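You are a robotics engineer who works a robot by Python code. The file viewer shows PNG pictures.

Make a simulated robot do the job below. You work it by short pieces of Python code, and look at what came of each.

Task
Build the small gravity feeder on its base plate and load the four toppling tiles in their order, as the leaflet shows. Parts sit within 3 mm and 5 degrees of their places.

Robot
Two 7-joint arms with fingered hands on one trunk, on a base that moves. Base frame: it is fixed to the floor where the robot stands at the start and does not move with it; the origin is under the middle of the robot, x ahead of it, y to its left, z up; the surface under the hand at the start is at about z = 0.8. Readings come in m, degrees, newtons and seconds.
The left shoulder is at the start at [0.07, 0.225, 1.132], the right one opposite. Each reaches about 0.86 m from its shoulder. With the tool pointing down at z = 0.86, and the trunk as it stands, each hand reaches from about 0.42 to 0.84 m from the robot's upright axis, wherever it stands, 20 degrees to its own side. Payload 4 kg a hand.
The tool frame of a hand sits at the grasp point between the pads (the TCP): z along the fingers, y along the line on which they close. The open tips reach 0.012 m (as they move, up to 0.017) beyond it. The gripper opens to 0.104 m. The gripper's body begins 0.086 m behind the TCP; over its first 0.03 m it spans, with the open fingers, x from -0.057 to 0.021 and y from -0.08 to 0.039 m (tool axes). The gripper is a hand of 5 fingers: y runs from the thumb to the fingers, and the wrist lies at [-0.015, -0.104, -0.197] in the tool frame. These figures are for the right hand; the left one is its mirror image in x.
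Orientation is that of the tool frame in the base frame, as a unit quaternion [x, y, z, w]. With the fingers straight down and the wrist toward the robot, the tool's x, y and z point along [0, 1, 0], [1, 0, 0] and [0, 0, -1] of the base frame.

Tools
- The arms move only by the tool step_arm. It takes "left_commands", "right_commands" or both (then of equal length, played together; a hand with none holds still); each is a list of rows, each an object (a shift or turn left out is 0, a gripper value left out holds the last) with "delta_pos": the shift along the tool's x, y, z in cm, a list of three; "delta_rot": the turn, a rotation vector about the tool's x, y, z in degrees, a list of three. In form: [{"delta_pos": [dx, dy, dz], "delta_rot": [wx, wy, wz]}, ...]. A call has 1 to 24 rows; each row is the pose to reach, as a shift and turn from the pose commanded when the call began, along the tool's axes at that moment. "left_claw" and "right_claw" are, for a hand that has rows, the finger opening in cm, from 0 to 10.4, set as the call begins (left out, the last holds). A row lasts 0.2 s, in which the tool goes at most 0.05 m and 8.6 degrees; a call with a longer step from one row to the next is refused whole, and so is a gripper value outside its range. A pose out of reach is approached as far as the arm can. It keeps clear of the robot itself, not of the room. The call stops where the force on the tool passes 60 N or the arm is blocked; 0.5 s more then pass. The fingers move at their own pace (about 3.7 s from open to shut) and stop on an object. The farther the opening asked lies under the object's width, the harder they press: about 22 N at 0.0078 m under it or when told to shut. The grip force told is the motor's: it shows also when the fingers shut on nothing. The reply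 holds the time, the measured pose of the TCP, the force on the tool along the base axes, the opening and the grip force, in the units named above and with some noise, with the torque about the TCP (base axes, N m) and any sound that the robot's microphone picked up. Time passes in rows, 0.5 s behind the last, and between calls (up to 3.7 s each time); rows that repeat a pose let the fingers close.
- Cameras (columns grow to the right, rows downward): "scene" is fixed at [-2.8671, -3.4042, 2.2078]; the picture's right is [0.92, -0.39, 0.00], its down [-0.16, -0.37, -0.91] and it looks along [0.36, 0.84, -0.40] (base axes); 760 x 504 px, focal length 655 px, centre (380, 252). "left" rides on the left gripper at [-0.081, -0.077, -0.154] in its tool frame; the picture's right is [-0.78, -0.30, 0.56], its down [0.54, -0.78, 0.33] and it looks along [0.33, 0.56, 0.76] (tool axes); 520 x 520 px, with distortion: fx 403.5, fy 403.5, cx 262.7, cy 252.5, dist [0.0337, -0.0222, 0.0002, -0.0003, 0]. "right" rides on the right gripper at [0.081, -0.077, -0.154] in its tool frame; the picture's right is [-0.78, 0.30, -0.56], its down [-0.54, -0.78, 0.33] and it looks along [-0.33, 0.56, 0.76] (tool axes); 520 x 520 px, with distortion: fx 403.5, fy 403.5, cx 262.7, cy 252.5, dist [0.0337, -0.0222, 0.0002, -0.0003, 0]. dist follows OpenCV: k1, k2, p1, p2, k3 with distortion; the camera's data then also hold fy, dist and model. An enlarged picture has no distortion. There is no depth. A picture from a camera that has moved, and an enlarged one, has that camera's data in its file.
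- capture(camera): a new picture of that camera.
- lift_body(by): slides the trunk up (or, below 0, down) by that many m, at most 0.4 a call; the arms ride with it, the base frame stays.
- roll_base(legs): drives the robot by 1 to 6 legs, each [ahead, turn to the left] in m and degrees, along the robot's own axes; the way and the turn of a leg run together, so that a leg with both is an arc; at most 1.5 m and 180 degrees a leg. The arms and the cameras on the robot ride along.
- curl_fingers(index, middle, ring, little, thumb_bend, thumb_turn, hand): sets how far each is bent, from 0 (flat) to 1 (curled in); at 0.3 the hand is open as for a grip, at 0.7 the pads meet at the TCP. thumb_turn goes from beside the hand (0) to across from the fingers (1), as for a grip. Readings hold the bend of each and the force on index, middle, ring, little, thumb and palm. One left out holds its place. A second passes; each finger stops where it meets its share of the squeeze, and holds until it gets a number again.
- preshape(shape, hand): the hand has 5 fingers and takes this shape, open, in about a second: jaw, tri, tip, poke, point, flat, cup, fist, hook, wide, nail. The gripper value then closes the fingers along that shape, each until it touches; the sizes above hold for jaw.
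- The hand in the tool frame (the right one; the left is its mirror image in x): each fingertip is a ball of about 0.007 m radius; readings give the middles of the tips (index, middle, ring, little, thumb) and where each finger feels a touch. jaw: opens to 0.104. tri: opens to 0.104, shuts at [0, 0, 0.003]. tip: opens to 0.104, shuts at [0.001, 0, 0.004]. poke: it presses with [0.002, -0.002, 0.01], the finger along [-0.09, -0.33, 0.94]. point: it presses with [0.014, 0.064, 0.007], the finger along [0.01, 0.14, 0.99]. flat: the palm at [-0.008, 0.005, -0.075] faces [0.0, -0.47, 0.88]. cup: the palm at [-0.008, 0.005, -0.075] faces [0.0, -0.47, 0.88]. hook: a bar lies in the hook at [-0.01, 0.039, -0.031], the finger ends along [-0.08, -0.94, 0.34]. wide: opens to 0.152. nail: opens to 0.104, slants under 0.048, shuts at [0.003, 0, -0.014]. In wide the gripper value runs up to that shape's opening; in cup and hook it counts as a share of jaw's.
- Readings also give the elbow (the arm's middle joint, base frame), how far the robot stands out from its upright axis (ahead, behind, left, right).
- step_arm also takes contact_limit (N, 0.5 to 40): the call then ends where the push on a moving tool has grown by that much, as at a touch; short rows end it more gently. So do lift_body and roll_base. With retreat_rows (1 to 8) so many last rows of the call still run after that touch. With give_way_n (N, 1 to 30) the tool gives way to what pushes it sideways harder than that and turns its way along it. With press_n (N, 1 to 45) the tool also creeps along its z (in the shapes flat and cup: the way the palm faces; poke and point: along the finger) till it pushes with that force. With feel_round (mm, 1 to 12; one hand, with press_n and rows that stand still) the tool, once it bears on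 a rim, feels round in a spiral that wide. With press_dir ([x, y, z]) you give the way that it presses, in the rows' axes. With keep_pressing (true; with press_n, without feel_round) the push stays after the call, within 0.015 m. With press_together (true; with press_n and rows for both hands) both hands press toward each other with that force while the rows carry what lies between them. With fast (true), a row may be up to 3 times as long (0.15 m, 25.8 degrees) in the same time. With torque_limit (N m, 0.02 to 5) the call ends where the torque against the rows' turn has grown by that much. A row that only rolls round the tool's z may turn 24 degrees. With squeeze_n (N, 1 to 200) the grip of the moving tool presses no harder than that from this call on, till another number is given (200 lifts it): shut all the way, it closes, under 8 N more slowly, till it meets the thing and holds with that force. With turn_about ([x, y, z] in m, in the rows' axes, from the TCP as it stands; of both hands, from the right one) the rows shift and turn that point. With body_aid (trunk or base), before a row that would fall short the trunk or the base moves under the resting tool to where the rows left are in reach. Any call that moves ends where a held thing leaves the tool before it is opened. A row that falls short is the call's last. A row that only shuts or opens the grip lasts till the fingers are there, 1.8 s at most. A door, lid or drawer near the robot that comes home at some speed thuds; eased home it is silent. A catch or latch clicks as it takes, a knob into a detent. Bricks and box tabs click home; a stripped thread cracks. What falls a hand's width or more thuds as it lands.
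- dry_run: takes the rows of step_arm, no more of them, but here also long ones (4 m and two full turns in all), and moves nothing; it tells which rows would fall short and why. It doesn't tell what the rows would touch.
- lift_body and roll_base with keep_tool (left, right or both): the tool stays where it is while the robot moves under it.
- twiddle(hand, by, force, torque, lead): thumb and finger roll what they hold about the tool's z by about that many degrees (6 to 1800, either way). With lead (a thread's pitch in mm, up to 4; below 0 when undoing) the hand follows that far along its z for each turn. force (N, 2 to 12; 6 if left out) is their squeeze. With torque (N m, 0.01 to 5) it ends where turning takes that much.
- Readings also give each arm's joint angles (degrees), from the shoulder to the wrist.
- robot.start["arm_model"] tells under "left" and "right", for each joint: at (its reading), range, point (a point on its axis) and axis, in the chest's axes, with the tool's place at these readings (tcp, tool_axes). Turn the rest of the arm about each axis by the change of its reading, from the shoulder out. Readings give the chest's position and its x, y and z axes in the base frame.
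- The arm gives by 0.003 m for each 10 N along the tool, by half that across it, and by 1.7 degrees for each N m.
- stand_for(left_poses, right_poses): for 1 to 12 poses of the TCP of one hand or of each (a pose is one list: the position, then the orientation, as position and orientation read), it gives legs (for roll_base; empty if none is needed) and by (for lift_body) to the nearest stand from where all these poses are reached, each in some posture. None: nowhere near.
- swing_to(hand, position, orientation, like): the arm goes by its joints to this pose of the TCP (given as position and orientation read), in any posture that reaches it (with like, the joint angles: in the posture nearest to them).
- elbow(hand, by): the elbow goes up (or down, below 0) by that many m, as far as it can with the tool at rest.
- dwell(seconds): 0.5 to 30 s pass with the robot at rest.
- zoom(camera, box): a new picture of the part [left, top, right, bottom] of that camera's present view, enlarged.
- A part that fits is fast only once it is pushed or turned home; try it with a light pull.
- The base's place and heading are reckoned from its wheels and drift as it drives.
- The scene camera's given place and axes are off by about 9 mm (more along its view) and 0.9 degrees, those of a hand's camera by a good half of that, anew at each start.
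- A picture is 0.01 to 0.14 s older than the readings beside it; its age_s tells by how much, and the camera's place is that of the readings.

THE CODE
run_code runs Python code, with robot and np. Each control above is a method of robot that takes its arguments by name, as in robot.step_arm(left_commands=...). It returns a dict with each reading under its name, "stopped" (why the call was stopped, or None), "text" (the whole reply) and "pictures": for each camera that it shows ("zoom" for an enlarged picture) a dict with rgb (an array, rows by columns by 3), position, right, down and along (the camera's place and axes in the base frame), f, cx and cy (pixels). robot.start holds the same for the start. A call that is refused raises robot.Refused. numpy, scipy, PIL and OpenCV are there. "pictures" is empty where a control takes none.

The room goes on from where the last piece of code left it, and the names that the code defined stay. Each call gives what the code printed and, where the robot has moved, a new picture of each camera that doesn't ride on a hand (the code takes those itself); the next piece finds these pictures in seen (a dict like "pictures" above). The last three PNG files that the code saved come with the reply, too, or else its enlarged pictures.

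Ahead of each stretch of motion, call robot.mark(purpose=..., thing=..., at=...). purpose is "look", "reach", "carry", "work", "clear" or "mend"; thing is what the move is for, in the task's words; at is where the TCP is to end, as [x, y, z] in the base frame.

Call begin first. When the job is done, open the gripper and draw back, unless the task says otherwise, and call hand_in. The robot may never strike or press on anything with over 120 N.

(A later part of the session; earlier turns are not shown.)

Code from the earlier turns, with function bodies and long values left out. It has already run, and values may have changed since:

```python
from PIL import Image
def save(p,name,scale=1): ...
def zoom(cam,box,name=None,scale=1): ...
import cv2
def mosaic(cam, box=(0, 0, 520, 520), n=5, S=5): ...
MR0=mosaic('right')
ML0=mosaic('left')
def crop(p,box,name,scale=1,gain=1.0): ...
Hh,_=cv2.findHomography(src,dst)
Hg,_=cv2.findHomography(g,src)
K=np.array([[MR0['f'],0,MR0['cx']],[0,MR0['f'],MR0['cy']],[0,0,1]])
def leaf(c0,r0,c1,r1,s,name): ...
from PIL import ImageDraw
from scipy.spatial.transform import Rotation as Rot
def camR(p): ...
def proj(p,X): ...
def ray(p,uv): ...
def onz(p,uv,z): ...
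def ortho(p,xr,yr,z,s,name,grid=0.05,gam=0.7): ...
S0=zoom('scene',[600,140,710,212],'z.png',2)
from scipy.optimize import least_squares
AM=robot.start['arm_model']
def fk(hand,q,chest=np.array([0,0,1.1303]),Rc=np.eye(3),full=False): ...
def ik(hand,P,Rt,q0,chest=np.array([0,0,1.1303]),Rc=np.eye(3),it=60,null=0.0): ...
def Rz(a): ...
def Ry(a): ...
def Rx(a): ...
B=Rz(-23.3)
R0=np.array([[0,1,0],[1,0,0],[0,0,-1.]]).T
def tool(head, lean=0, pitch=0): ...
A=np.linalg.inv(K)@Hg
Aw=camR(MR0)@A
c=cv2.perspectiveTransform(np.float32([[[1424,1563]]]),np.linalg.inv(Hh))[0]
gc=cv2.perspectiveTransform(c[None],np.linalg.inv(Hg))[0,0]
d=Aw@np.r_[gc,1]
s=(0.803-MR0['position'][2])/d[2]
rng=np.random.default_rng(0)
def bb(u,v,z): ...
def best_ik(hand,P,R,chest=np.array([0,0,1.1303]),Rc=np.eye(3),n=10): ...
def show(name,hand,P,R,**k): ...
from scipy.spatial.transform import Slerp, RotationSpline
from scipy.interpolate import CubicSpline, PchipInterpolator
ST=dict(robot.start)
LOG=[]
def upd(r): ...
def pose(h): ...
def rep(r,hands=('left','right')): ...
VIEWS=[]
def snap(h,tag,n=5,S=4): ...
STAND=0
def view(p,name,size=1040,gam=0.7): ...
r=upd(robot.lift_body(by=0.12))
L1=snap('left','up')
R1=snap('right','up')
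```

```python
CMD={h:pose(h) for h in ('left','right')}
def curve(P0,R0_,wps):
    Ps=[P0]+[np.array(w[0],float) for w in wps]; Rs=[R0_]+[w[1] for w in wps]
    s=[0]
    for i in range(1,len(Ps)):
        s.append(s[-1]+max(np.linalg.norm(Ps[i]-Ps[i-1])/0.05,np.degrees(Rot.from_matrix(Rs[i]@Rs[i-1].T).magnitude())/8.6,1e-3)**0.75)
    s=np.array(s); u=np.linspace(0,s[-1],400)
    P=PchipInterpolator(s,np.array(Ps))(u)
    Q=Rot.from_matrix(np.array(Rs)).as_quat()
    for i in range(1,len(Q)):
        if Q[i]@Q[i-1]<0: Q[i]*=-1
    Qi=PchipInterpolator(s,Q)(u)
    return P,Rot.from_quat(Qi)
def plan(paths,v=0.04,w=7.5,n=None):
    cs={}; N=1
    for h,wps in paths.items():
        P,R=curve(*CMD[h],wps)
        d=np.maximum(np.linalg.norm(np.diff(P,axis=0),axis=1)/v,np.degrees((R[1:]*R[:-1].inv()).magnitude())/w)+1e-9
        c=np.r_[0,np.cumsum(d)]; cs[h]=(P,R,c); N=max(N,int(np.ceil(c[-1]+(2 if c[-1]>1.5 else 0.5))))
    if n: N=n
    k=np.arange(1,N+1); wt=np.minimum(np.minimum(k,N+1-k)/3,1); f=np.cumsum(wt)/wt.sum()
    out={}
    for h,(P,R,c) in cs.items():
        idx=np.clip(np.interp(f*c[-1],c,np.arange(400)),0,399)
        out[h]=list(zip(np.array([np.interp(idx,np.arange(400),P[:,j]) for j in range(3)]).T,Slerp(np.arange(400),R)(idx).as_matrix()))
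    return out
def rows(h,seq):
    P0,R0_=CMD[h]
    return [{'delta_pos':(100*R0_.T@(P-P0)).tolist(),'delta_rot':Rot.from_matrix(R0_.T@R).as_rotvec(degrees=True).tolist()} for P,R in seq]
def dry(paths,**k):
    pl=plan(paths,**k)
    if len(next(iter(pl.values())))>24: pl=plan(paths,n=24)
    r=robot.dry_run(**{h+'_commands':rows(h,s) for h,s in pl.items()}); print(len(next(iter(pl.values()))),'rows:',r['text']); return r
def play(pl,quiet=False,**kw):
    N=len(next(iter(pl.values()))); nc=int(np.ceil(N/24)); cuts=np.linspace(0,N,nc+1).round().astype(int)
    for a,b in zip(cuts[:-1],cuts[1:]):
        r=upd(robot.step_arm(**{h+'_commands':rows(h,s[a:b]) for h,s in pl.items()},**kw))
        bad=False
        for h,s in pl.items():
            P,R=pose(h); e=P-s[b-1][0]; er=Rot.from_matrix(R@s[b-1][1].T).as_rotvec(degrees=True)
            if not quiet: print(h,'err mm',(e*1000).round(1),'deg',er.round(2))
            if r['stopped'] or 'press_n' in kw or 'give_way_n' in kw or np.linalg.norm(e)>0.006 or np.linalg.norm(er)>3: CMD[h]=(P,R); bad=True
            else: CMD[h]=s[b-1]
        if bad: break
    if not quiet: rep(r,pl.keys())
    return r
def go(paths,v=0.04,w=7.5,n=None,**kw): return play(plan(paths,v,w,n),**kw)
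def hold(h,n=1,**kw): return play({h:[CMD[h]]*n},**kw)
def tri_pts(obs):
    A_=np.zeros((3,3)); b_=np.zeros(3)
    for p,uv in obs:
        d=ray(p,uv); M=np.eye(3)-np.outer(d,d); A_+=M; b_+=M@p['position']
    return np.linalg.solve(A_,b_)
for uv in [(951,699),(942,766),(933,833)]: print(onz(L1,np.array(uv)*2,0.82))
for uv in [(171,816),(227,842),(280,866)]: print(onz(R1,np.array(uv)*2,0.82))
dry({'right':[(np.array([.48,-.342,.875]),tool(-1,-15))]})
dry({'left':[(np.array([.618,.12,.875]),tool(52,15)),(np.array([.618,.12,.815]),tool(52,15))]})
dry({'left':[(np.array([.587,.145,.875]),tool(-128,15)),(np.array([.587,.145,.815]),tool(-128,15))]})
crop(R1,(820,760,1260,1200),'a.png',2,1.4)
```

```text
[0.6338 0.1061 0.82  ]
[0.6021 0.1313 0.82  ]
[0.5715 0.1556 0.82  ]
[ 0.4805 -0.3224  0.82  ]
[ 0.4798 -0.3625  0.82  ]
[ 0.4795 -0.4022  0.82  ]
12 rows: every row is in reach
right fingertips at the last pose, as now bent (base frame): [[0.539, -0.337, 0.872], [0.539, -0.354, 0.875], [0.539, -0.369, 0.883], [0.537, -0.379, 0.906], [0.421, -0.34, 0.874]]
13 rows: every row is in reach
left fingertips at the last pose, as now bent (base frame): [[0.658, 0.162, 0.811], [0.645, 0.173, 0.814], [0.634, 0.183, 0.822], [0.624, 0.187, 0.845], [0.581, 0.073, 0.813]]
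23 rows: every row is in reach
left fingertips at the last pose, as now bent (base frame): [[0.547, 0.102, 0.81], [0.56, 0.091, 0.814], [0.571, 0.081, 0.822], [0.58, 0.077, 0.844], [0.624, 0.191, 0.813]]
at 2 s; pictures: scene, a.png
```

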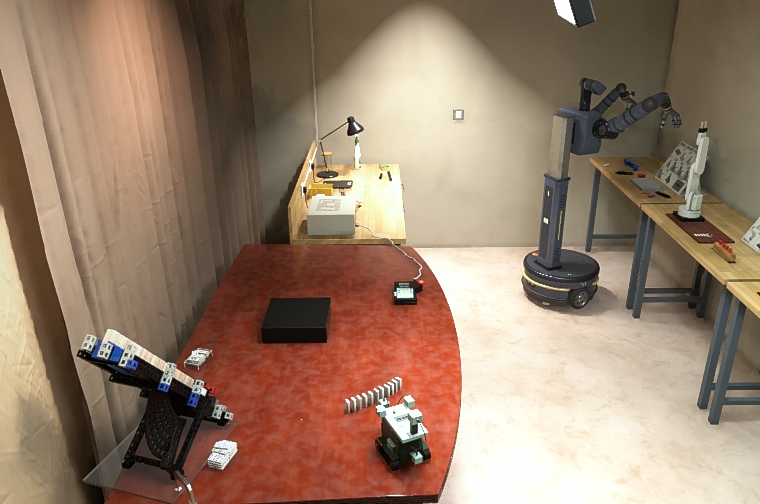

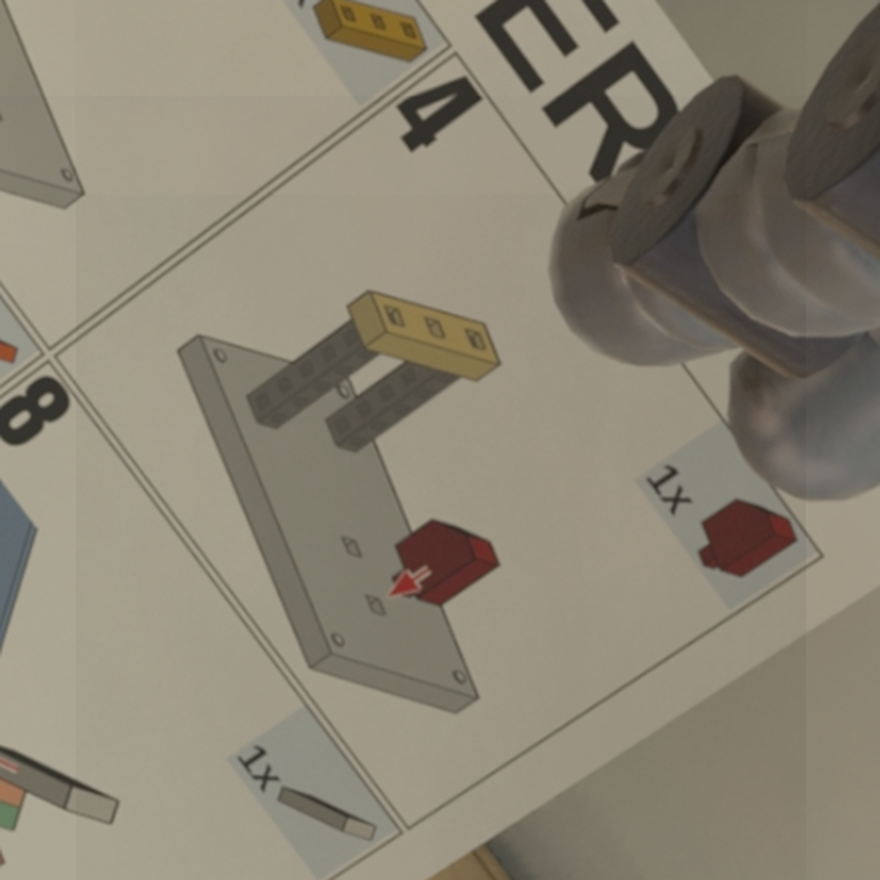

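```python
robot.mark(purpose='reach',thing='the two black posts',at=[0.48,-0.342,0.815])
upd(robot.preshape(shape='tri',hand='right')); upd(robot.preshape(shape='tri',hand='left'))
print(ST['right_fingertips'],ST['right_bend'])
r=go({'right':[(np.array([.48,-.342,.875]),tool(-1,-15))],'left':[(np.array([.618,.119,.875]),tool(52,15))]},left_claw=4.6,right_claw=4.6)
print(ST['right_fingertips'],ST['right_bend']);print(ST['left_fingertips'],ST['chest position'])
L2=snap('left','preA'); R2=snap('right','preB')
view(L2,'l.png'); view(R2,'r.png'); zoom('scene',[590,110,725,200],'z.png',2)
```

```text
[[0.0084, 0.0576, 0.0027], [-0.0083, 0.0586, 0.0042], [-0.025, -0.0075, -0.0559], [-0.0369, -0.0089, -0.0609], [0.0003, -0.0604, 0.0021]] [0.31, 0.3, 0.95, 0.96, 0.3, 0.97]
right err mm [-0.3  0.5  1.6] deg [ 0.05 -0.15 -0.12]
left err mm [-0.7 -1.8 -0.2] deg [ 0.12 -0.08 -0.28]
t 6.9 stopped: None
  left joints allow a turn about the tool's z of: [140.0, -30.0]
  right joints allow a turn about the tool's z of: [10.0, -100.0]
  robot x, y, heading: [-0.0017, 0.0005, 0.2]
  chest position: [0.0016, -0.0008, 1.251]
   right position [0.4797, -0.3415, 0.8766];   right force [-0.1, 0.8, 0.1];   right wrist_torque [-0.01, -0.01, -0.01];   right width 0.0454;   right grip_force 0.1;   right finger forces [0.1, 0.0, 0.0, 0.0, 0.0, 0.0];   right joint angles [-66.4, 134.4, 18.0, 118.4, 20.8, -50.0, 108.3];   right elbow [0.2969, -0.4566, 1.3262];
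   left position [0.6173, 0.1172, 0.8748];   left force [-0.6, -0.8, 0.0];   left wrist_torque [-0.02, -0.04, 0.01];   left width 0.0454;   left grip_force 0.1;   left finger forces [0.1, 0.0, 0.0, 0.0, 0.0, 0.1];   left joint angles [59.2, 3.8, -67.1, 56.7, 17.6, -106.0, 89.0];   left elbow [0.3585, 0.2314, 1.0877];
[[0.009, 0.0296, 0.0034], [-0.0087, 0.0304, 0.0038], [-0.0252, -0.0071, -0.0562], [-0.0354, -0.01, -0.0622], [0.0002, -0.0315, 0.0023]] [0.52, 0.52, 0.95, 0.96, 0.53, 1.0]
[[-0.0092, 0.0298, 0.0039], [0.009, 0.0299, 0.0037], [0.0256, -0.0068, -0.0553], [0.0372, -0.0076, -0.0609], [0.0, -0.0312, 0.0032]] [0.0016, -0.0008, 1.251]
at 7 s; pictures: scene, l.png, r.png, z.png
```

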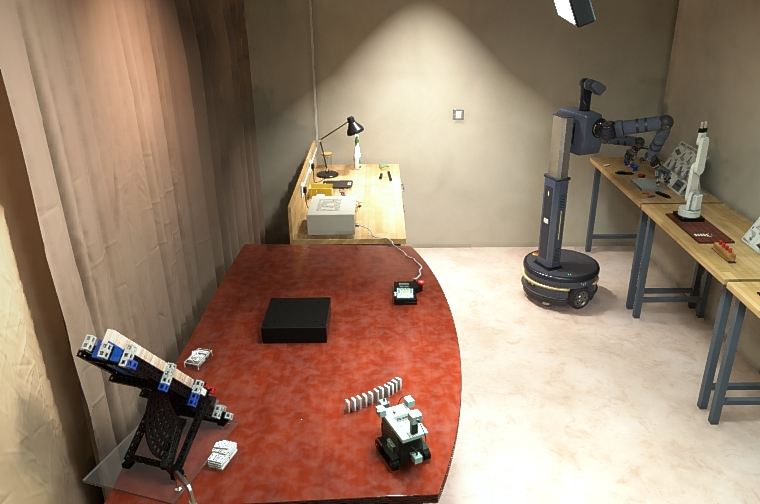

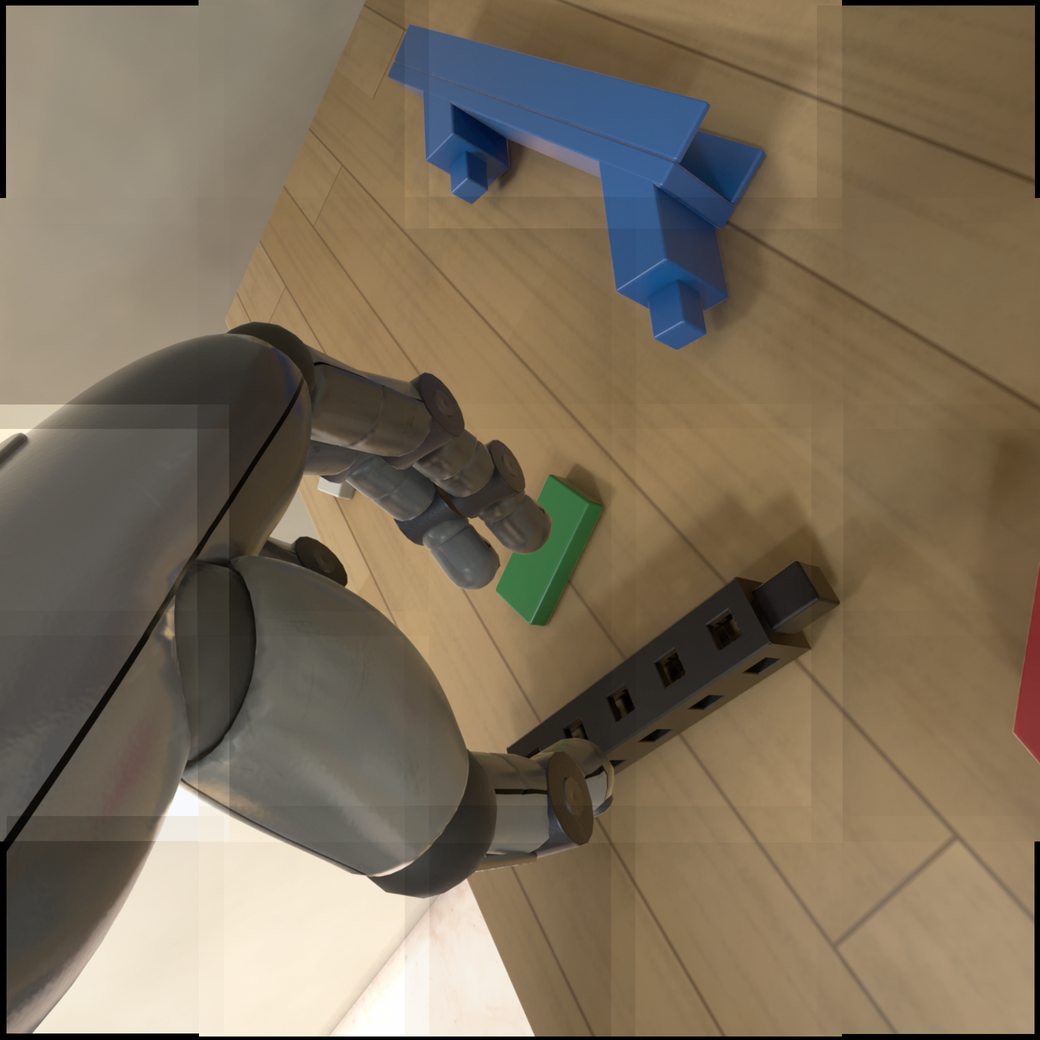

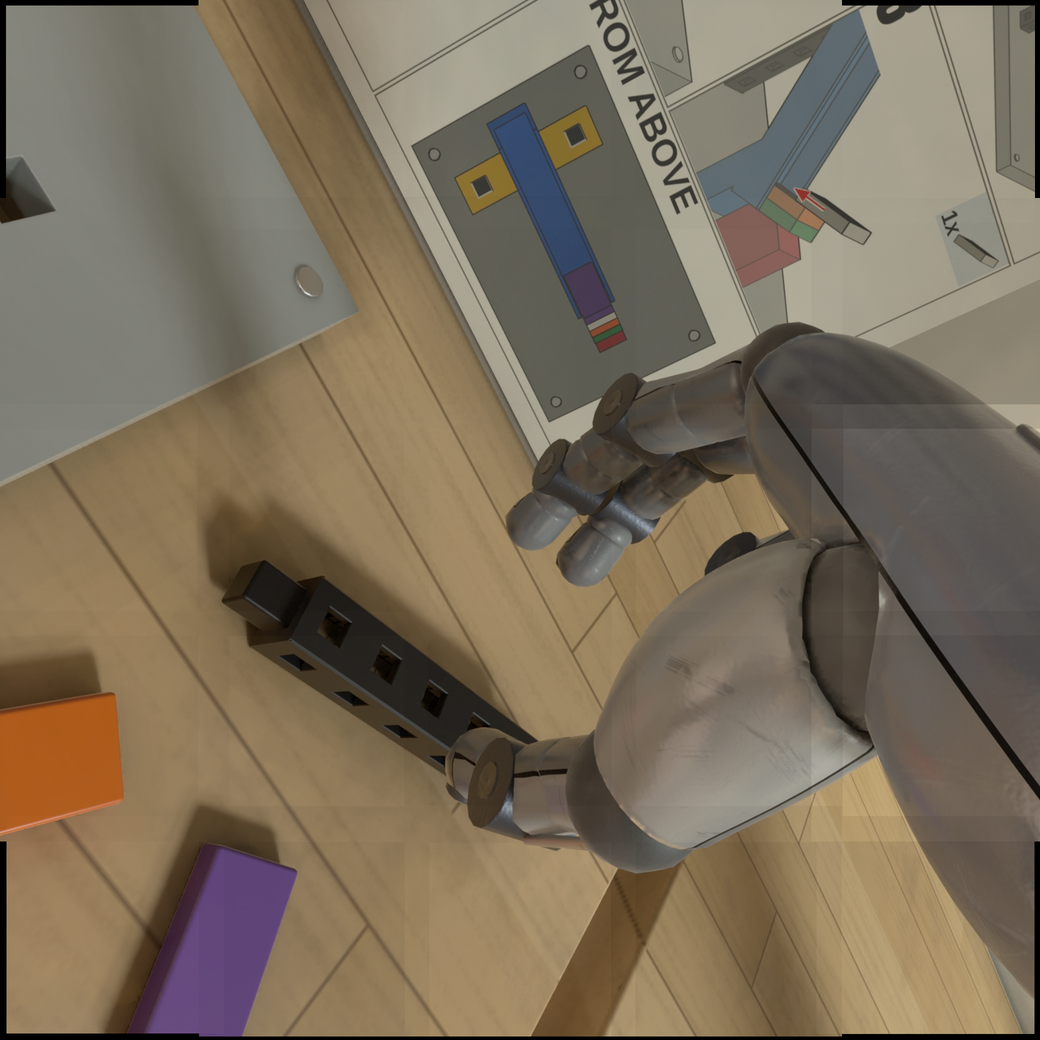

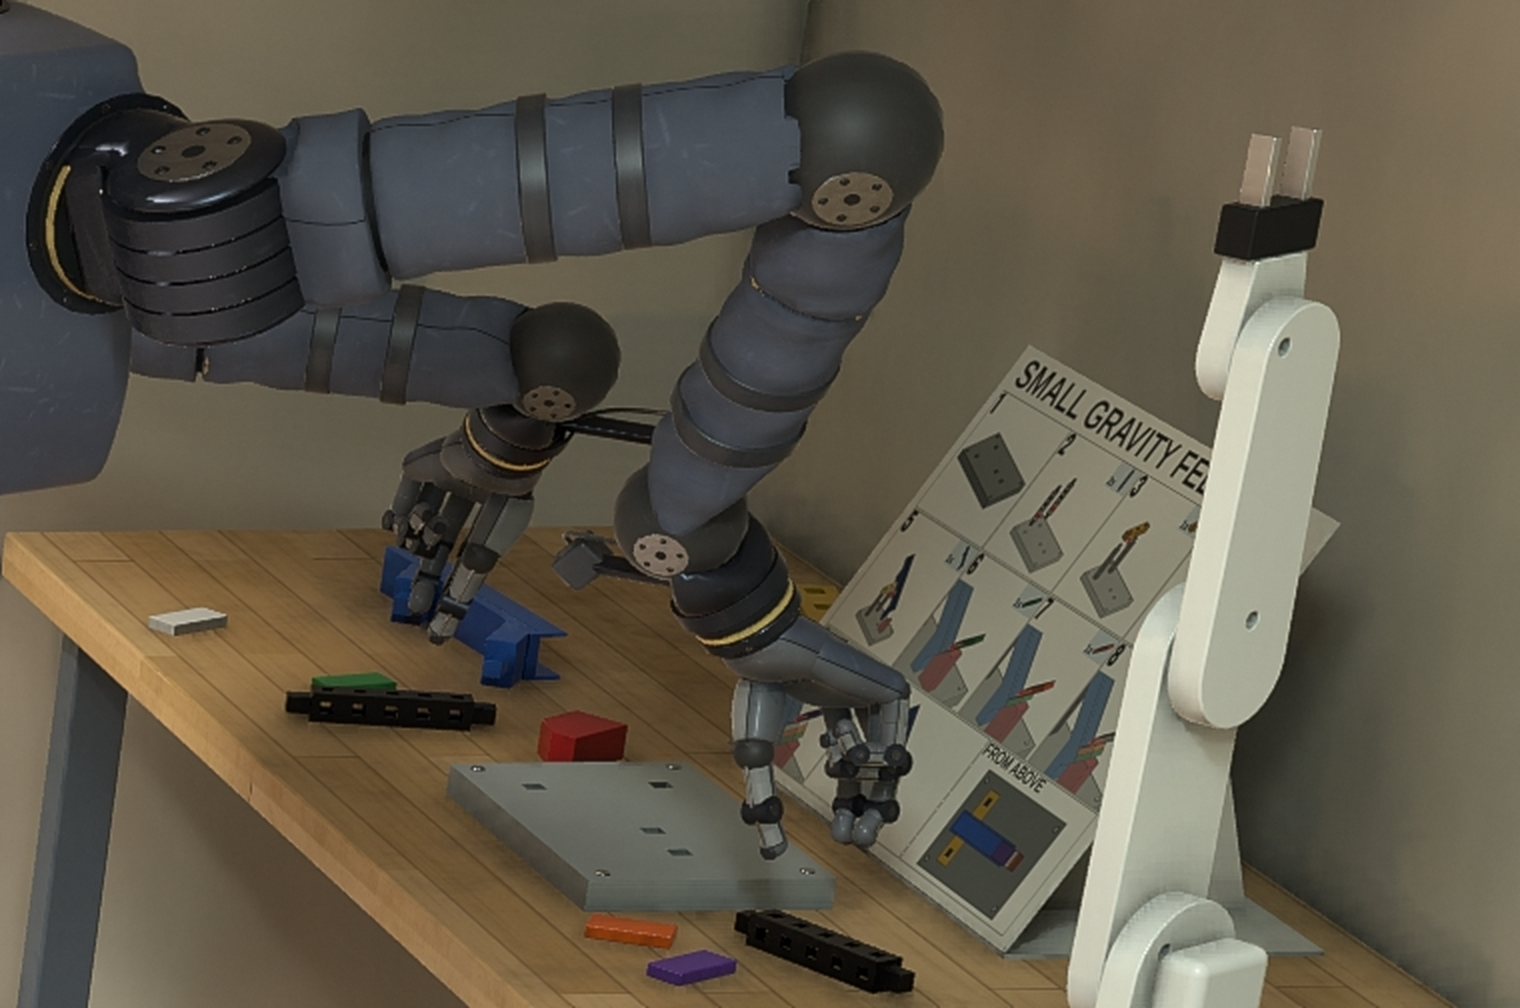

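```python
for p in VIEWS:
    print(p['hand'],p['tag'],p['R'].T@(p['position']-p['P']),Rot.from_matrix(p['R'].T@camR(p)).as_rotvec(degrees=True))
for p in (L2,R2,L1,R1):
    print((proj(p,p['P']+p['tips']@p['R'].T)/2).round().tolist())
for h in ('left','right'):
    for l in LOG:
        P,R=fk(h,l[h+'_joint angles'],np.array(l['chest position']),np.array(l['chest axes']).T)
        print(h,((P-l[h+'_position'])*1000).round(1),Rot.from_matrix(R@Rot.from_quat(l[h+'_orientation']).as_matrix().T).as_rotvec(degrees=True).round(2))
print(tri_pts([(L1,np.array([951,699])*2),(L2,np.array([724,628])*2)]),tri_pts([(L1,np.array([942,766])*2),(L2,np.array([620,703])*2)]))
print(tri_pts([(R1,np.array([171,816])*2),(R2,np.array([335,626])*2)]),tri_pts([(R1,np.array([227,842])*2),(R2,np.array([435,698])*2)]))
# leaflet plan view, straightened
src=np.float32([[412,146],[590,45],[715,343],[550,421]])*2
Hp=cv2.getPerspectiveTransform(src,np.float32([[0,150],[0,0],[240,0],[240,150]])*6+30)
im=cv2.warpPerspective(R2['rgb'],Hp,(1500,960),flags=cv2.INTER_CUBIC); Image.fromarray((255*(im/255.)**.55).astype(np.uint8)).save('a.png')
ortho(L2,(0.68,0.86),(0.13,0.40),0.832,6000,'b.png',grid=0.02)
```

```text
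left start [-0.0798 -0.077  -0.1535] [ -38.7165  -38.4655 -143.5062]
right start [ 0.0822 -0.0759 -0.1532] [-38.6273  38.4243 143.8003]
left up [-0.0806 -0.0769 -0.1534] [ -38.5691  -38.5398 -143.5785]
right up [ 0.0826 -0.0756 -0.1535] [-38.6744  38.6949 143.7247]
left preA [-0.08   -0.0769 -0.1534] [ -38.684   -38.509  -143.5096]
right preB [ 0.0827 -0.0773 -0.1544] [-38.6317  38.521  143.5493]
[[531.0, 534.0], [475.0, 571.0], [266.0, 694.0], [200.0, 722.0], [581.0, 785.0]]
[[529.0, 540.0], [581.0, 574.0], [794.0, 698.0], [856.0, 733.0], [480.0, 789.0]]
[[484.0, 457.0], [441.0, 490.0], [384.0, 516.0], [303.0, 532.0], [622.0, 929.0]]
[[566.0, 468.0], [613.0, 498.0], [665.0, 526.0], [753.0, 537.0], [432.0, 942.0]]
left [ 1.1 -1.1 -1.2] [ 0.05 -0.14 -0.14]
left [ 0.8 -0.6  0.1] [-0.01 -0.14 -0.02]
left [ 0.8 -0.7  0. ] [-0.01 -0.13 -0.02]
left [ 0.9 -0.2 -0.7] [ 0.    0.02 -0.02]
right [ 1.2  0.1 -0.6] [-0.03 -0.17 -0.13]
right [ 1.  -0.6 -0.4] [-0.    0.06 -0.18]
right [ 0.9 -0.7 -0.5] [-0.    0.07 -0.18]
right [ 0.7 -0.1 -0.2] [ 0.08 -0.06  0.01]
[0.633  0.1057 0.8215] [0.6012 0.1307 0.8221]
[ 0.4806 -0.3211  0.8244] [ 0.4802 -0.3612  0.8235]
at 7 s; pictures: a.png, b.png
```

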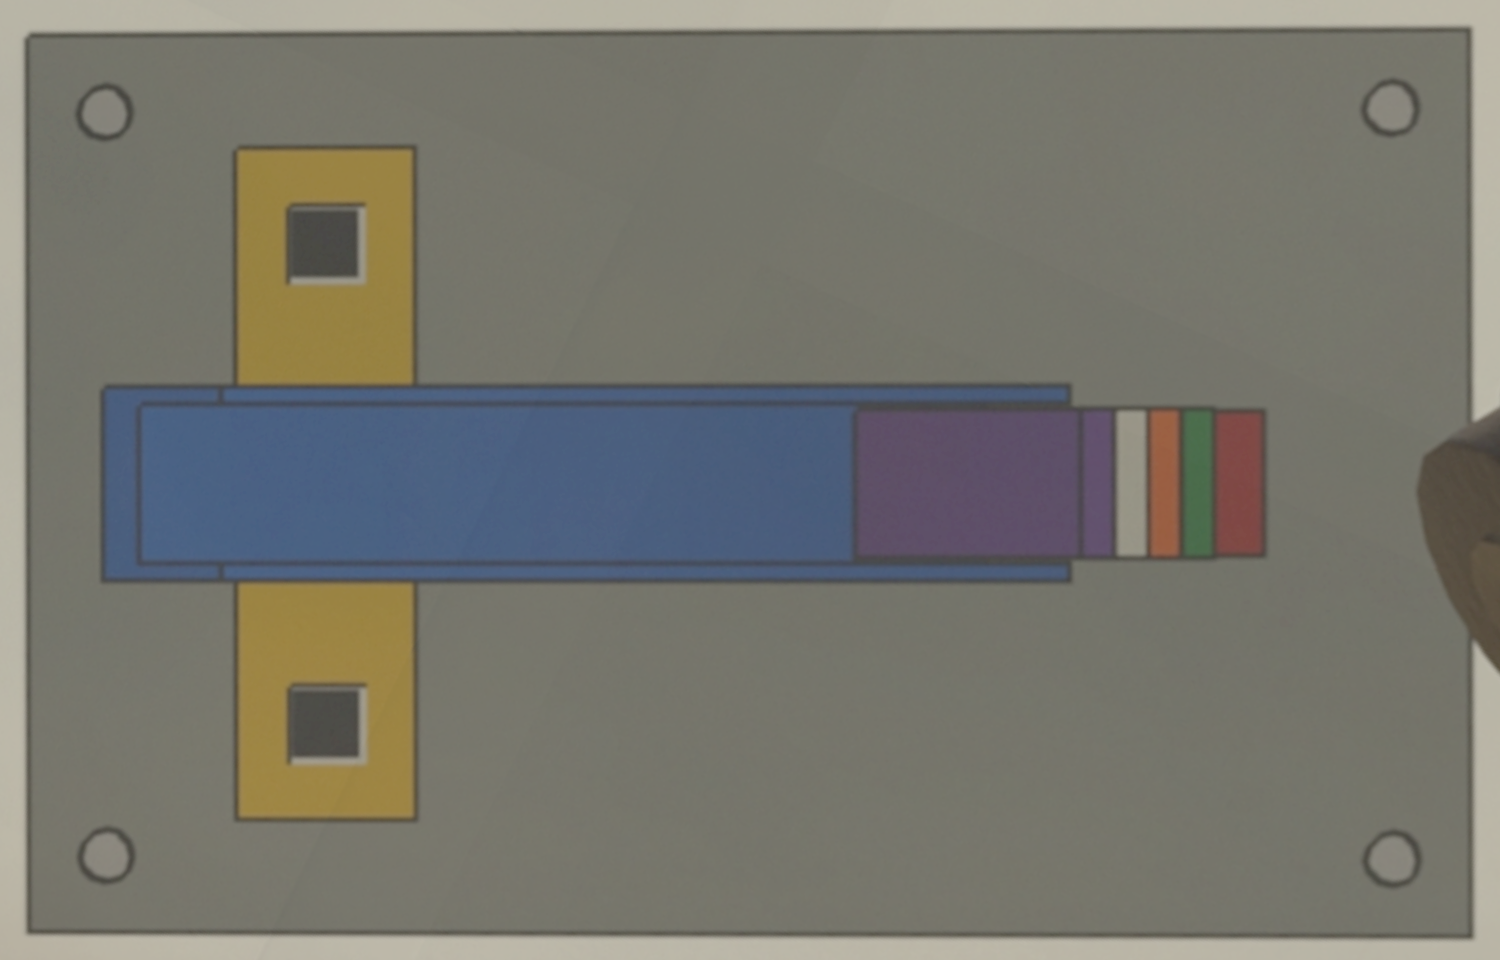

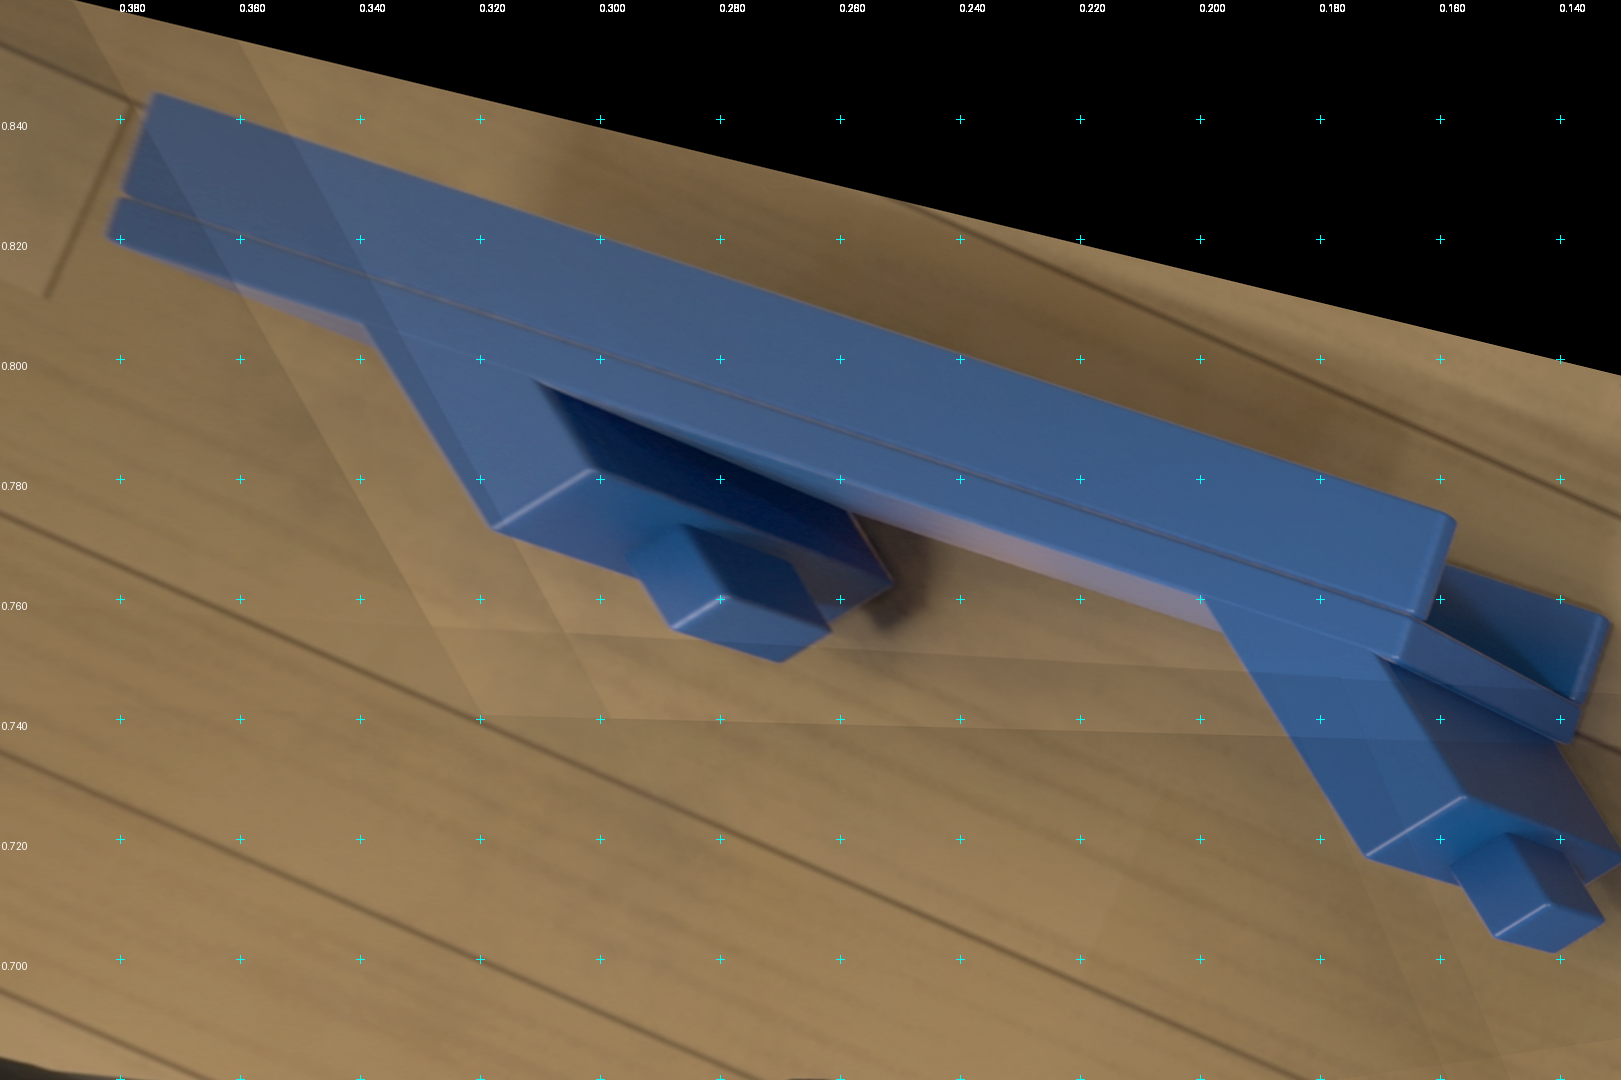

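```python
from scipy.ndimage import map_coordinates, gaussian_filter
PAR={}; PRI={}
def addp(n,v,s):
    PAR[n]=np.array(v,float).ravel().copy(); PRI[n]=(PAR[n].copy(),np.ones(len(PAR[n]))*s)
def prism(poly,y0,y1):
    poly=np.array(poly,float); n=len(poly)
    return np.r_[np.c_[poly[:,0],np.full(n,y0),poly[:,1]],np.c_[poly[:,0],np.full(n,y1),poly[:,1]]]
def box(x0,x1,y0,y1,z0,z1): return prism([(x0,z0),(x1,z0),(x1,z1),(x0,z1)],y0,y1)
def sq(c,a,b,s):
    c,a,b=[np.array(v,float) for v in (c,a,b)]; return np.array([c-a*s/2-b*s/2,c+a*s/2-b*s/2,c+a*s/2+b*s/2,c-a*s/2+b*s/2])
ex,ey,ez=np.eye(3)
# shapes in mm: (convex prisms, face loops [normal = a x b])
def sh_post(P):
    loops=[sq(n*10+ez*z,np.cross(ez,n),ez,8) for z in (10,30,50,70,90) for n in (ex,ey,-ex,-ey)]
    w,l=P['peg']; w=w/2
    return [box(-10,10,-10,10,0,100),box(-w,w,-w,w,-l,0),box(-w,w,-w,w,100,100+l)],loops
def sh_plate(P):
    x0,x1,w,t,h3,h4,hs=P['s_plate']
    return [box(x0,x1,-w,w,-t,0)],[sq(c,ex,ey,hs) for c in ((0,40,0),(0,-40,0),(h3,0,0),(h4,0,0))]
def sh_tile(P):
    l,w,t=P['s_tile']; return [box(-l/2,l/2,-w/2,w/2,-t/2,t/2)],[]
def sh_bar(P):
    w,l,t=P['s_bar']; hs=P['s_plate'][6]
    return [box(-w/2,w/2,-l/2,l/2,0,t)],[sq((0,y,t),ex,ey,hs) for y in (-40,0,40)]+[sq((0,y,0),ey,ex,hs) for y in (-40,0,40)]
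def sh_chute(P):
    a,Lc,fx,fz,ft,rh,W,rt,lw,zu=P['s_chute']; h3=P['s_plate'][4]; w,l=P['peg']; w=w/2
    a=np.radians(a); d=np.array([-np.cos(a),np.sin(a)]); n=np.array([np.sin(a),np.cos(a)]); o=np.array([fx,fz]); ob=o-ft*n
    zb=lambda x: ob[1]+(ob[0]-x)*np.tan(a)+1.0
    rail=[o,o+rh*n,o+rh*n+Lc*d,o+Lc*d]
    leg=lambda x,z: prism([(x-lw/2,z),(x+lw/2,z),(x+lw/2,zb(x+lw/2)),(x-lw/2,zb(x-lw/2))],-W/2+.1,W/2-.1)
    return [prism([ob,o,o+Lc*d,ob+Lc*d],-W/2,W/2),prism(rail,-W/2,-W/2+rt),prism(rail,W/2-rt,W/2),leg(h3,0),leg(0,zu),box(h3-w,h3+w,-w,w,-l,0),box(-w,w,-w,w,zu-l,zu)],[]
def sh_stop(P):
    x0,x1,z0,z1,xt,W=P['s_stop']; w,l=P['peg']; w=w/2
    return [prism([(x0,0),(x1,0),(x1,z1),(xt,z1),(x0,z0)],-W/2,W/2),box(-w,w,-w,w,-l,0)],[]
def edges(sh):
    E=[]
    for V in sh[0]:
        n=len(V)//2; i=np.arange(n); j=(i+1)%n
        E.append(np.stack([V[np.r_[i,i+n,i]],V[np.r_[j,j+n,i+n]]],1))
    for V in sh[1]: E.append(np.stack([V,np.roll(V,-1,0)],1))
    return np.concatenate(E)*1e-3
def planes(V):
    n=len(V)//2; c=V.mean(0); N=[];D=[]
    for a,b,c_ in [(0,1,2),(n,n+1,n+2)]+[(i,(i+1)%n,i+n) for i in range(n)]:
        m=np.cross(V[b]-V[a],V[c_]-V[a]); m/=np.linalg.norm(m)
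        if m@(c-V[a])>0: m=-m
        N.append(m); D.append(m@V[a])
    return np.array(N),np.array(D)
def rv(v): return Rot.from_rotvec(v,degrees=True).as_matrix()
INST={}
def on_table(name,shape,x,y,yaw,Rrest,hfn):
    addp(name,[x*1e3,y*1e3,yaw],[20,20,10])
    INST[name]=(shape,lambda P:(Rz(P[name][2])@Rrest,np.array([P[name][0],P[name][1],P['zt'][0]+hfn(P)])*1e-3))
def free_inst(name,shape,R,t,s=(10,8)):
    addp(name,np.zeros(6),[s[0]]*3+[s[1]]*3); R=R.copy(); t=np.array(t).copy()
    INST[name]=(shape,lambda P:(rv(P[name][3:])@R,t+P[name][:3]*1e-3))
def ipose(name): return INST[name][1](PAR)
def cam(p,P=None):
    P=P or PAR; m=P['m_'+p['hand']]; e=P['v%d'%p['id']]; s=P['st%d'%p['stand']]
    Rc=camR(p); R=rv(e[3:])@Rc@rv(m[3:]); t=p['position']+Rc@m[:3]*1e-3+e[:3]*1e-3
    Rs=Rz(s[2]); c=np.array([.6,0,0]); R=Rs@R; t=Rs@(t-c)+c+np.r_[s[:2],0]*1e-3
    return dict(rgb=p['rgb'],f=p['f'],cx=p['cx'],cy=p['cy'],position=t,right=R[:,0],down=R[:,1],along=R[:,2])
def handmask(p):
    k=p['rgb'].shape[0]/1040; m=np.zeros(p['rgb'].shape[:2],np.uint8)
    fl=(lambda a:np.array(a,float)) if p['hand']=='left' else (lambda a:np.array(a,float)*[-1,1]+[1055,0])
    cv2.fillPoly(m,[(fl([(-20,420),(220,310),(290,315),(330,370),(320,490),(365,560),(430,630),(490,730),(510,800),(480,880),(420,905),(300,870),(185,810),(40,1040),(-20,1040)])*k).astype(np.int32)],1)
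    T=proj(cam(p),p['P']+p['tips']@p['R'].T)
    for i,root,w in ((0,[(300,390),(430,410)],78),(1,[(300,440)],70),(4,[(450,810)],100)):
        pts=np.r_[fl(root)*k,T[i:i+1]].astype(np.int32); cv2.polylines(m,[pts],False,1,int(w*k))
    for poly in p.get('masks',[]): cv2.fillPoly(m,[(np.array(poly)*k).astype(np.int32)],1)
    b=int(14*k); m[:b]=1;m[-b:]=1;m[:,:b]=1;m[:,-b:]=1
    return m
def regview(p,inst):
    if 'id' not in p:
        p['id']=[i for i,q in enumerate(VIEWS) if q is p][0]; addp('v%d'%p['id'],np.zeros(6),[.4]*3+[.08]*3)
    p['inst']=list(inst)
def samples(p,step=10):
    c=cam(p); C=c['position']; cv=[]; out={}
    for n in p['inst']:
        R,t=ipose(n); cv+=[planes(V*1e-3@R.T+t) for V in INST[n][0](PAR)[0]]
    mask=handmask(p); Hh_,W=mask.shape
    for n in p['inst']:
        R,t=ipose(n); E=edges(INST[n][0](PAR))@R.T+t; I=[];T=[]
        for i,e in enumerate(E):
            Ln=np.linalg.norm(e[1]-e[0])
            if Ln<0.004: continue
            k=int(np.clip(Ln*c['f']/max(.1,np.linalg.norm(e.mean(0)-C))/step,2,40)); mg=0.0013/Ln
            I+=[i]*k; T+=list(np.linspace(mg,1-mg,k))
        I=np.array(I);T=np.array(T); X=E[I,0]*(1-T[:,None])+E[I,1]*T[:,None]
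        uv=proj(c,X); ok=((X-C)@c['along']>0.03)&(uv[:,0]>0)&(uv[:,0]<W-1)&(uv[:,1]>0)&(uv[:,1]<Hh_-1)
        ok[ok]&=mask[uv[ok,1].astype(int),uv[ok,0].astype(int)]==0
        D=C-X
        for N,d in cv:
            num=(d-5e-5)-X@N.T; den=D@N.T
            with np.errstate(all='ignore'): s=num/den
            lo=np.where(den<0,s,-np.inf).max(1).clip(0); hi=np.where(den>0,s,np.inf).min(1).clip(None,1)
            ok&=~(lo<hi)
        dd=E[I,1]-E[I,0]; dd/=np.linalg.norm(dd,axis=1)[:,None]
        tg=proj(c,X+dd*1e-4)-uv; tg/=np.linalg.norm(tg,axis=1)[:,None]+1e-12
        if ok.any(): out[n]=(I[ok],T[ok],uv[ok],tg[ok])
    return out
def measure(p,rng_=8,thr=0.012):
    if 'g' not in p: p['g']=cv2.GaussianBlur(np.log(p['rgb'].astype(np.float32)+12),(0,0),1.2).astype(np.float16)
    G=p['g'].astype(np.float32); p['obs']={}
    for n,(I,T,uv,tg) in samples(p).items():
        nr=np.c_[-tg[:,1],tg[:,0]]; s=np.arange(-rng_-1,rng_+1.01,0.5); prof=0
        for o in (-4,-2,0,2,4):
            Q=(uv[:,None]+nr[:,None]*s[None,:,None]+tg[:,None]*o).astype(np.float32)
            prof=prof+cv2.remap(G,Q[...,0],Q[...,1],cv2.INTER_LINEAR)/5
        g=np.linalg.norm(prof[:,2:]-prof[:,:-2],axis=2); s=s[1:-1]
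        pk=(g[:,1:-1]>=g[:,2:])&(g[:,1:-1]>=g[:,:-2]); sc=np.where(pk,g[:,1:-1]*np.exp(-.5*(s[1:-1]/(rng_*.7))**2),0)
        k=sc.argmax(1)+1; r_=np.arange(len(k)); g0=g[r_,k]; ok=(g0>thr*1.7)&(sc.max(1)>0)
        off=s[k]+0.25*(g[r_,k-1]-g[r_,k+1])/(g[r_,k-1]-2*g0+g[r_,k+1]-1e-9)
        if ok.any(): p['obs'][n]=(I[ok],T[ok],(uv+nr*off[:,None])[ok],nr[ok],np.clip(g0[ok]/0.08,.25,1))
def resid(views,P):
    Ec={}; sc={}; out=[]
    for p in views:
        c=cam(p,P)
        for n,(I,T,uv,nr,w) in p.get('obs',{}).items():
            if n not in Ec:
                R,t=INST[n][1](P); f=INST[n][0]
                if f not in sc: sc[f]=edges(f(P))
                Ec[n]=sc[f]@R.T+t
            E=Ec[n]; X=E[I,0]*(1-T[:,None])+E[I,1]*T[:,None]
            e=((proj(c,X)-uv)*nr).sum(1); out.append(w*np.sign(e)*np.sqrt(np.log1p((e/SIG)**2))*0.5)
        for n,X,uv in p.get('pts',[]):
            R,t=INST[n][1](P); out.append((proj(c,R@(np.array(X(P) if callable(X) else X)*1e-3)+t)-np.array(uv)*p['rgb'].shape[0]/1040)/5)
        for i,uv in p.get('tipobs',{}).items():
            out.append((proj(c,p['P']+p['R']@p['tips'][i])-np.array(uv)*p['rgb'].shape[0]/1040)/12)
    return np.concatenate(out)
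SIG=2.
def solve(views,names,rngs=(12,6,4),show_=True):
    global SIG
    names=list(names); sz=np.cumsum([0]+[len(PAR[n]) for n in names])
    mu=np.concatenate([PRI[n][0] for n in names]); sg=np.concatenate([PRI[n][1] for n in names])
    def f(x):
        P=dict(PAR)
        for i,n in enumerate(names): P[n]=x[sz[i]:sz[i+1]]
        return np.r_[resid(views,P),(x-mu)/sg]
    for rg in rngs:
        for p in views:
            if rg: measure(p,rg)
            else: p['obs']={}
        SIG=max(1.5,rg/3)
        s=least_squares(f,np.concatenate([PAR[n] for n in names]),x_scale='jac',max_nfev=12,ftol=1e-4)
        for i,n in enumerate(names): PAR[n]=s.x[sz[i]:sz[i+1]].copy()
    sd=np.sqrt(np.diag(np.linalg.inv(s.jac.T@s.jac)))
    if show_:
        for i,n in enumerate(names): print(n,PAR[n].round(2),'+-',sd[sz[i]:sz[i+1]].round(2))
def overlay(p,name,box_=None,size=1040,gam=.6,only=None):
    k=p['rgb'].shape[0]/1040; sm=samples(p,6)
    if only:
        uv=np.concatenate([sm[n][2] for n in only if n in sm])/k; c=(uv.min(0)+uv.max(0))/2; h=min(520,np.ptp(uv,axis=0).max()/2+40); c=np.clip(c,h,1040-h); box_=(c[0]-h,c[1]-h,c[0]+h,c[1]+h)
    x0,y0,x1,y1=[int(v*k) for v in (box_ or (0,0,1040,1040))]; s=size/(x1-x0)
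    im=Image.fromarray((255*(p['rgb'][y0:y1,x0:x1]/255.)**gam).astype(np.uint8)).resize((size,int((y1-y0)*s)),Image.LANCZOS); d=ImageDraw.Draw(im)
    for n,(I,T,uv,tg) in sm.items():
        for u,v in (uv+.5-[x0,y0])*s-.5: d.ellipse([u-.8,v-.8,u+.8,v+.8],fill=(255,0,255) if 'stop' not in n else (0,255,255))
    im.save(name)
addp('zt',[801],5); addp('peg',[12,14],[.3,1]); addp('s_plate',[-49.5,190.5,75,18,91.5,135.5,13],[1,1,.5,2,2,2,.5]); addp('s_tile',[49.2,24.5,8.6],1); addp('s_bar',[30,112,18],[.5,.5,2])
addp('s_chute',[50,220,110.4,32,8,17.6,32.4,3,20,118],[.5,3,2,4,1,1,1,.3,1,2]); addp('s_stop',[-20,20.5,36,60,8,24.5],[3,2,5,5,5,1])
addp('m_left',np.zeros(6),[3]*3+[.5]*3); addp('m_right',np.zeros(6),[3]*3+[.5]*3); addp('st0',np.zeros(3),1e-3)
h4=np.array([.521,-.205]); o=h4+0.1355*B[:2,1]
on_table('plate',sh_plate,o[0],o[1],-113.3,np.eye(3),lambda P:P['s_plate'][3])
on_table('postA',sh_post,.6012-.05*.788,.1307+.05*.616,-38.3,Ry(90),lambda P:10)
on_table('postB',sh_post,.4796,-.4112,89.3,Ry(90),lambda P:10)
for n,p,a,b in (('green',L1,(815,730),(838,804)),('purple',R1,(140,918),(102,1005)),('orange',R1,(78,875),(10,893))):
    A_=onz(p,np.array(a)*2,.811); B_=onz(p,np.array(b)*2,.811); d=(B_-A_)/np.linalg.norm(B_-A_); c=A_+d*.0246
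    on_table(n,sh_tile,c[0],c[1],np.degrees(np.arctan2(d[1],d[0])),np.eye(3),lambda P:P['s_tile'][2]/2)
c=onz(L1,np.array([641,344])*2,.82); on_table('bar',sh_bar,c[0],c[1],-36.2,np.eye(3),lambda P:0)
on_table('chute',sh_chute,.674,.243,-58.2,Rx(-90),lambda P:P['s_chute'][6]/2)
ALL=['plate','postA','postB','green','purple','orange','bar','chute']
for p in VIEWS: regview(p,ALL)
def vx(sh,i,j): return lambda P: sh(P)[0][i][j]
L2['tipobs']={0:(526,526),1:(473,563)}; R2['tipobs']={0:(532,523),1:(582,560)}; L1['tipobs']={0:(483,447),1:(438,481)}; R1['tipobs']={0:(572,448),1:(616,481)}
L2['pts']=[('postA',(-10,0,90),(724,628)),('postA',(-10,0,50),(620,703)),('chute',vx(sh_chute,1,1),(710,102)),('chute',vx(sh_chute,1,2),(409,25)),('chute',vx(sh_chute,3,0),(616,291)),('chute',vx(sh_chute,3,1),(669,261)),('chute',vx(sh_chute,4,0),(427,160)),('chute',vx(sh_chute,0,0),(662,185)),('chute',vx(sh_chute,2,5),(766,153))]
L1['pts']=[('postA',(-10,0,90),(951,699)),('postA',(-10,0,10),(933,833)),('chute',vx(sh_chute,1,1),(765,551)),('chute',vx(sh_chute,1,2),(511,613)),('bar',(0,40,18),(602,348)),('bar',(0,-40,18),(682,341))]
R2['pts']=[('postB',(-10,0,90),(335,626)),('postB',(-10,0,50),(435,698)),('plate',vx(sh_plate,0,6),(359,313))]
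R1['pts']=[('postB',(-10,0,90),(171,816)),('postB',(-10,0,10),(280,866)),('plate',vx(sh_plate,0,6),(187,668)),('plate',lambda P:(P['s_plate'][5],0,0),(29,673))]
import time; t0=time.time()
solve([L1,L2,R1,R2],['zt','m_left','m_right','s_chute','s_plate']+ALL,rngs=(0,)); print(time.time()-t0)
overlay(L2,'l.png'); overlay(R2,'r.png')
```

```text
zt [801.77] +- [1.89]
m_left [-0.6   1.74  0.95 -0.08  0.35 -0.21] +- [1.07 1.38 1.85 0.32 0.19 0.36]
m_right [-1.33  4.35  0.75  0.05  0.16  0.11] +- [1.16 1.21 2.67 0.25 0.25 0.37]
s_chute [ 49.71 220.29 109.61  30.25   7.96  17.34  31.77   3.    19.79 119.25] +- [0.43 1.96 1.28 0.99 0.78 0.77 0.75 0.3  0.76 1.53]
s_plate [-49.5  190.42  74.97  18.39  91.52 135.83  13.  ] +- [1.   0.97 0.49 1.65 1.31 1.71 0.5 ]
plate [ 574.35  -81.98 -114.2 ] +- [5.31 1.99 1.56]
postA [560.42 159.62 -38.22] +- [1.25 2.14 1.03]
postB [ 476.97 -413.26   88.98] +- [2.11 1.84 1.1 ]
green [630.26 195.35 168.81] +- [20. 20. 10.]
purple [ 399.3  -339.39 -174.85] +- [20. 20. 10.]
orange [ 418.12 -272.18  126.16] +- [20. 20. 10.]
bar [1007.07  163.48  -36.54] +- [2.92 3.58 2.43]
chute [670.89 238.13 -58.09] +- [1.39 2.33 0.62]
0.5647084712982178
at 7 s; pictures: l.png, r.png
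```

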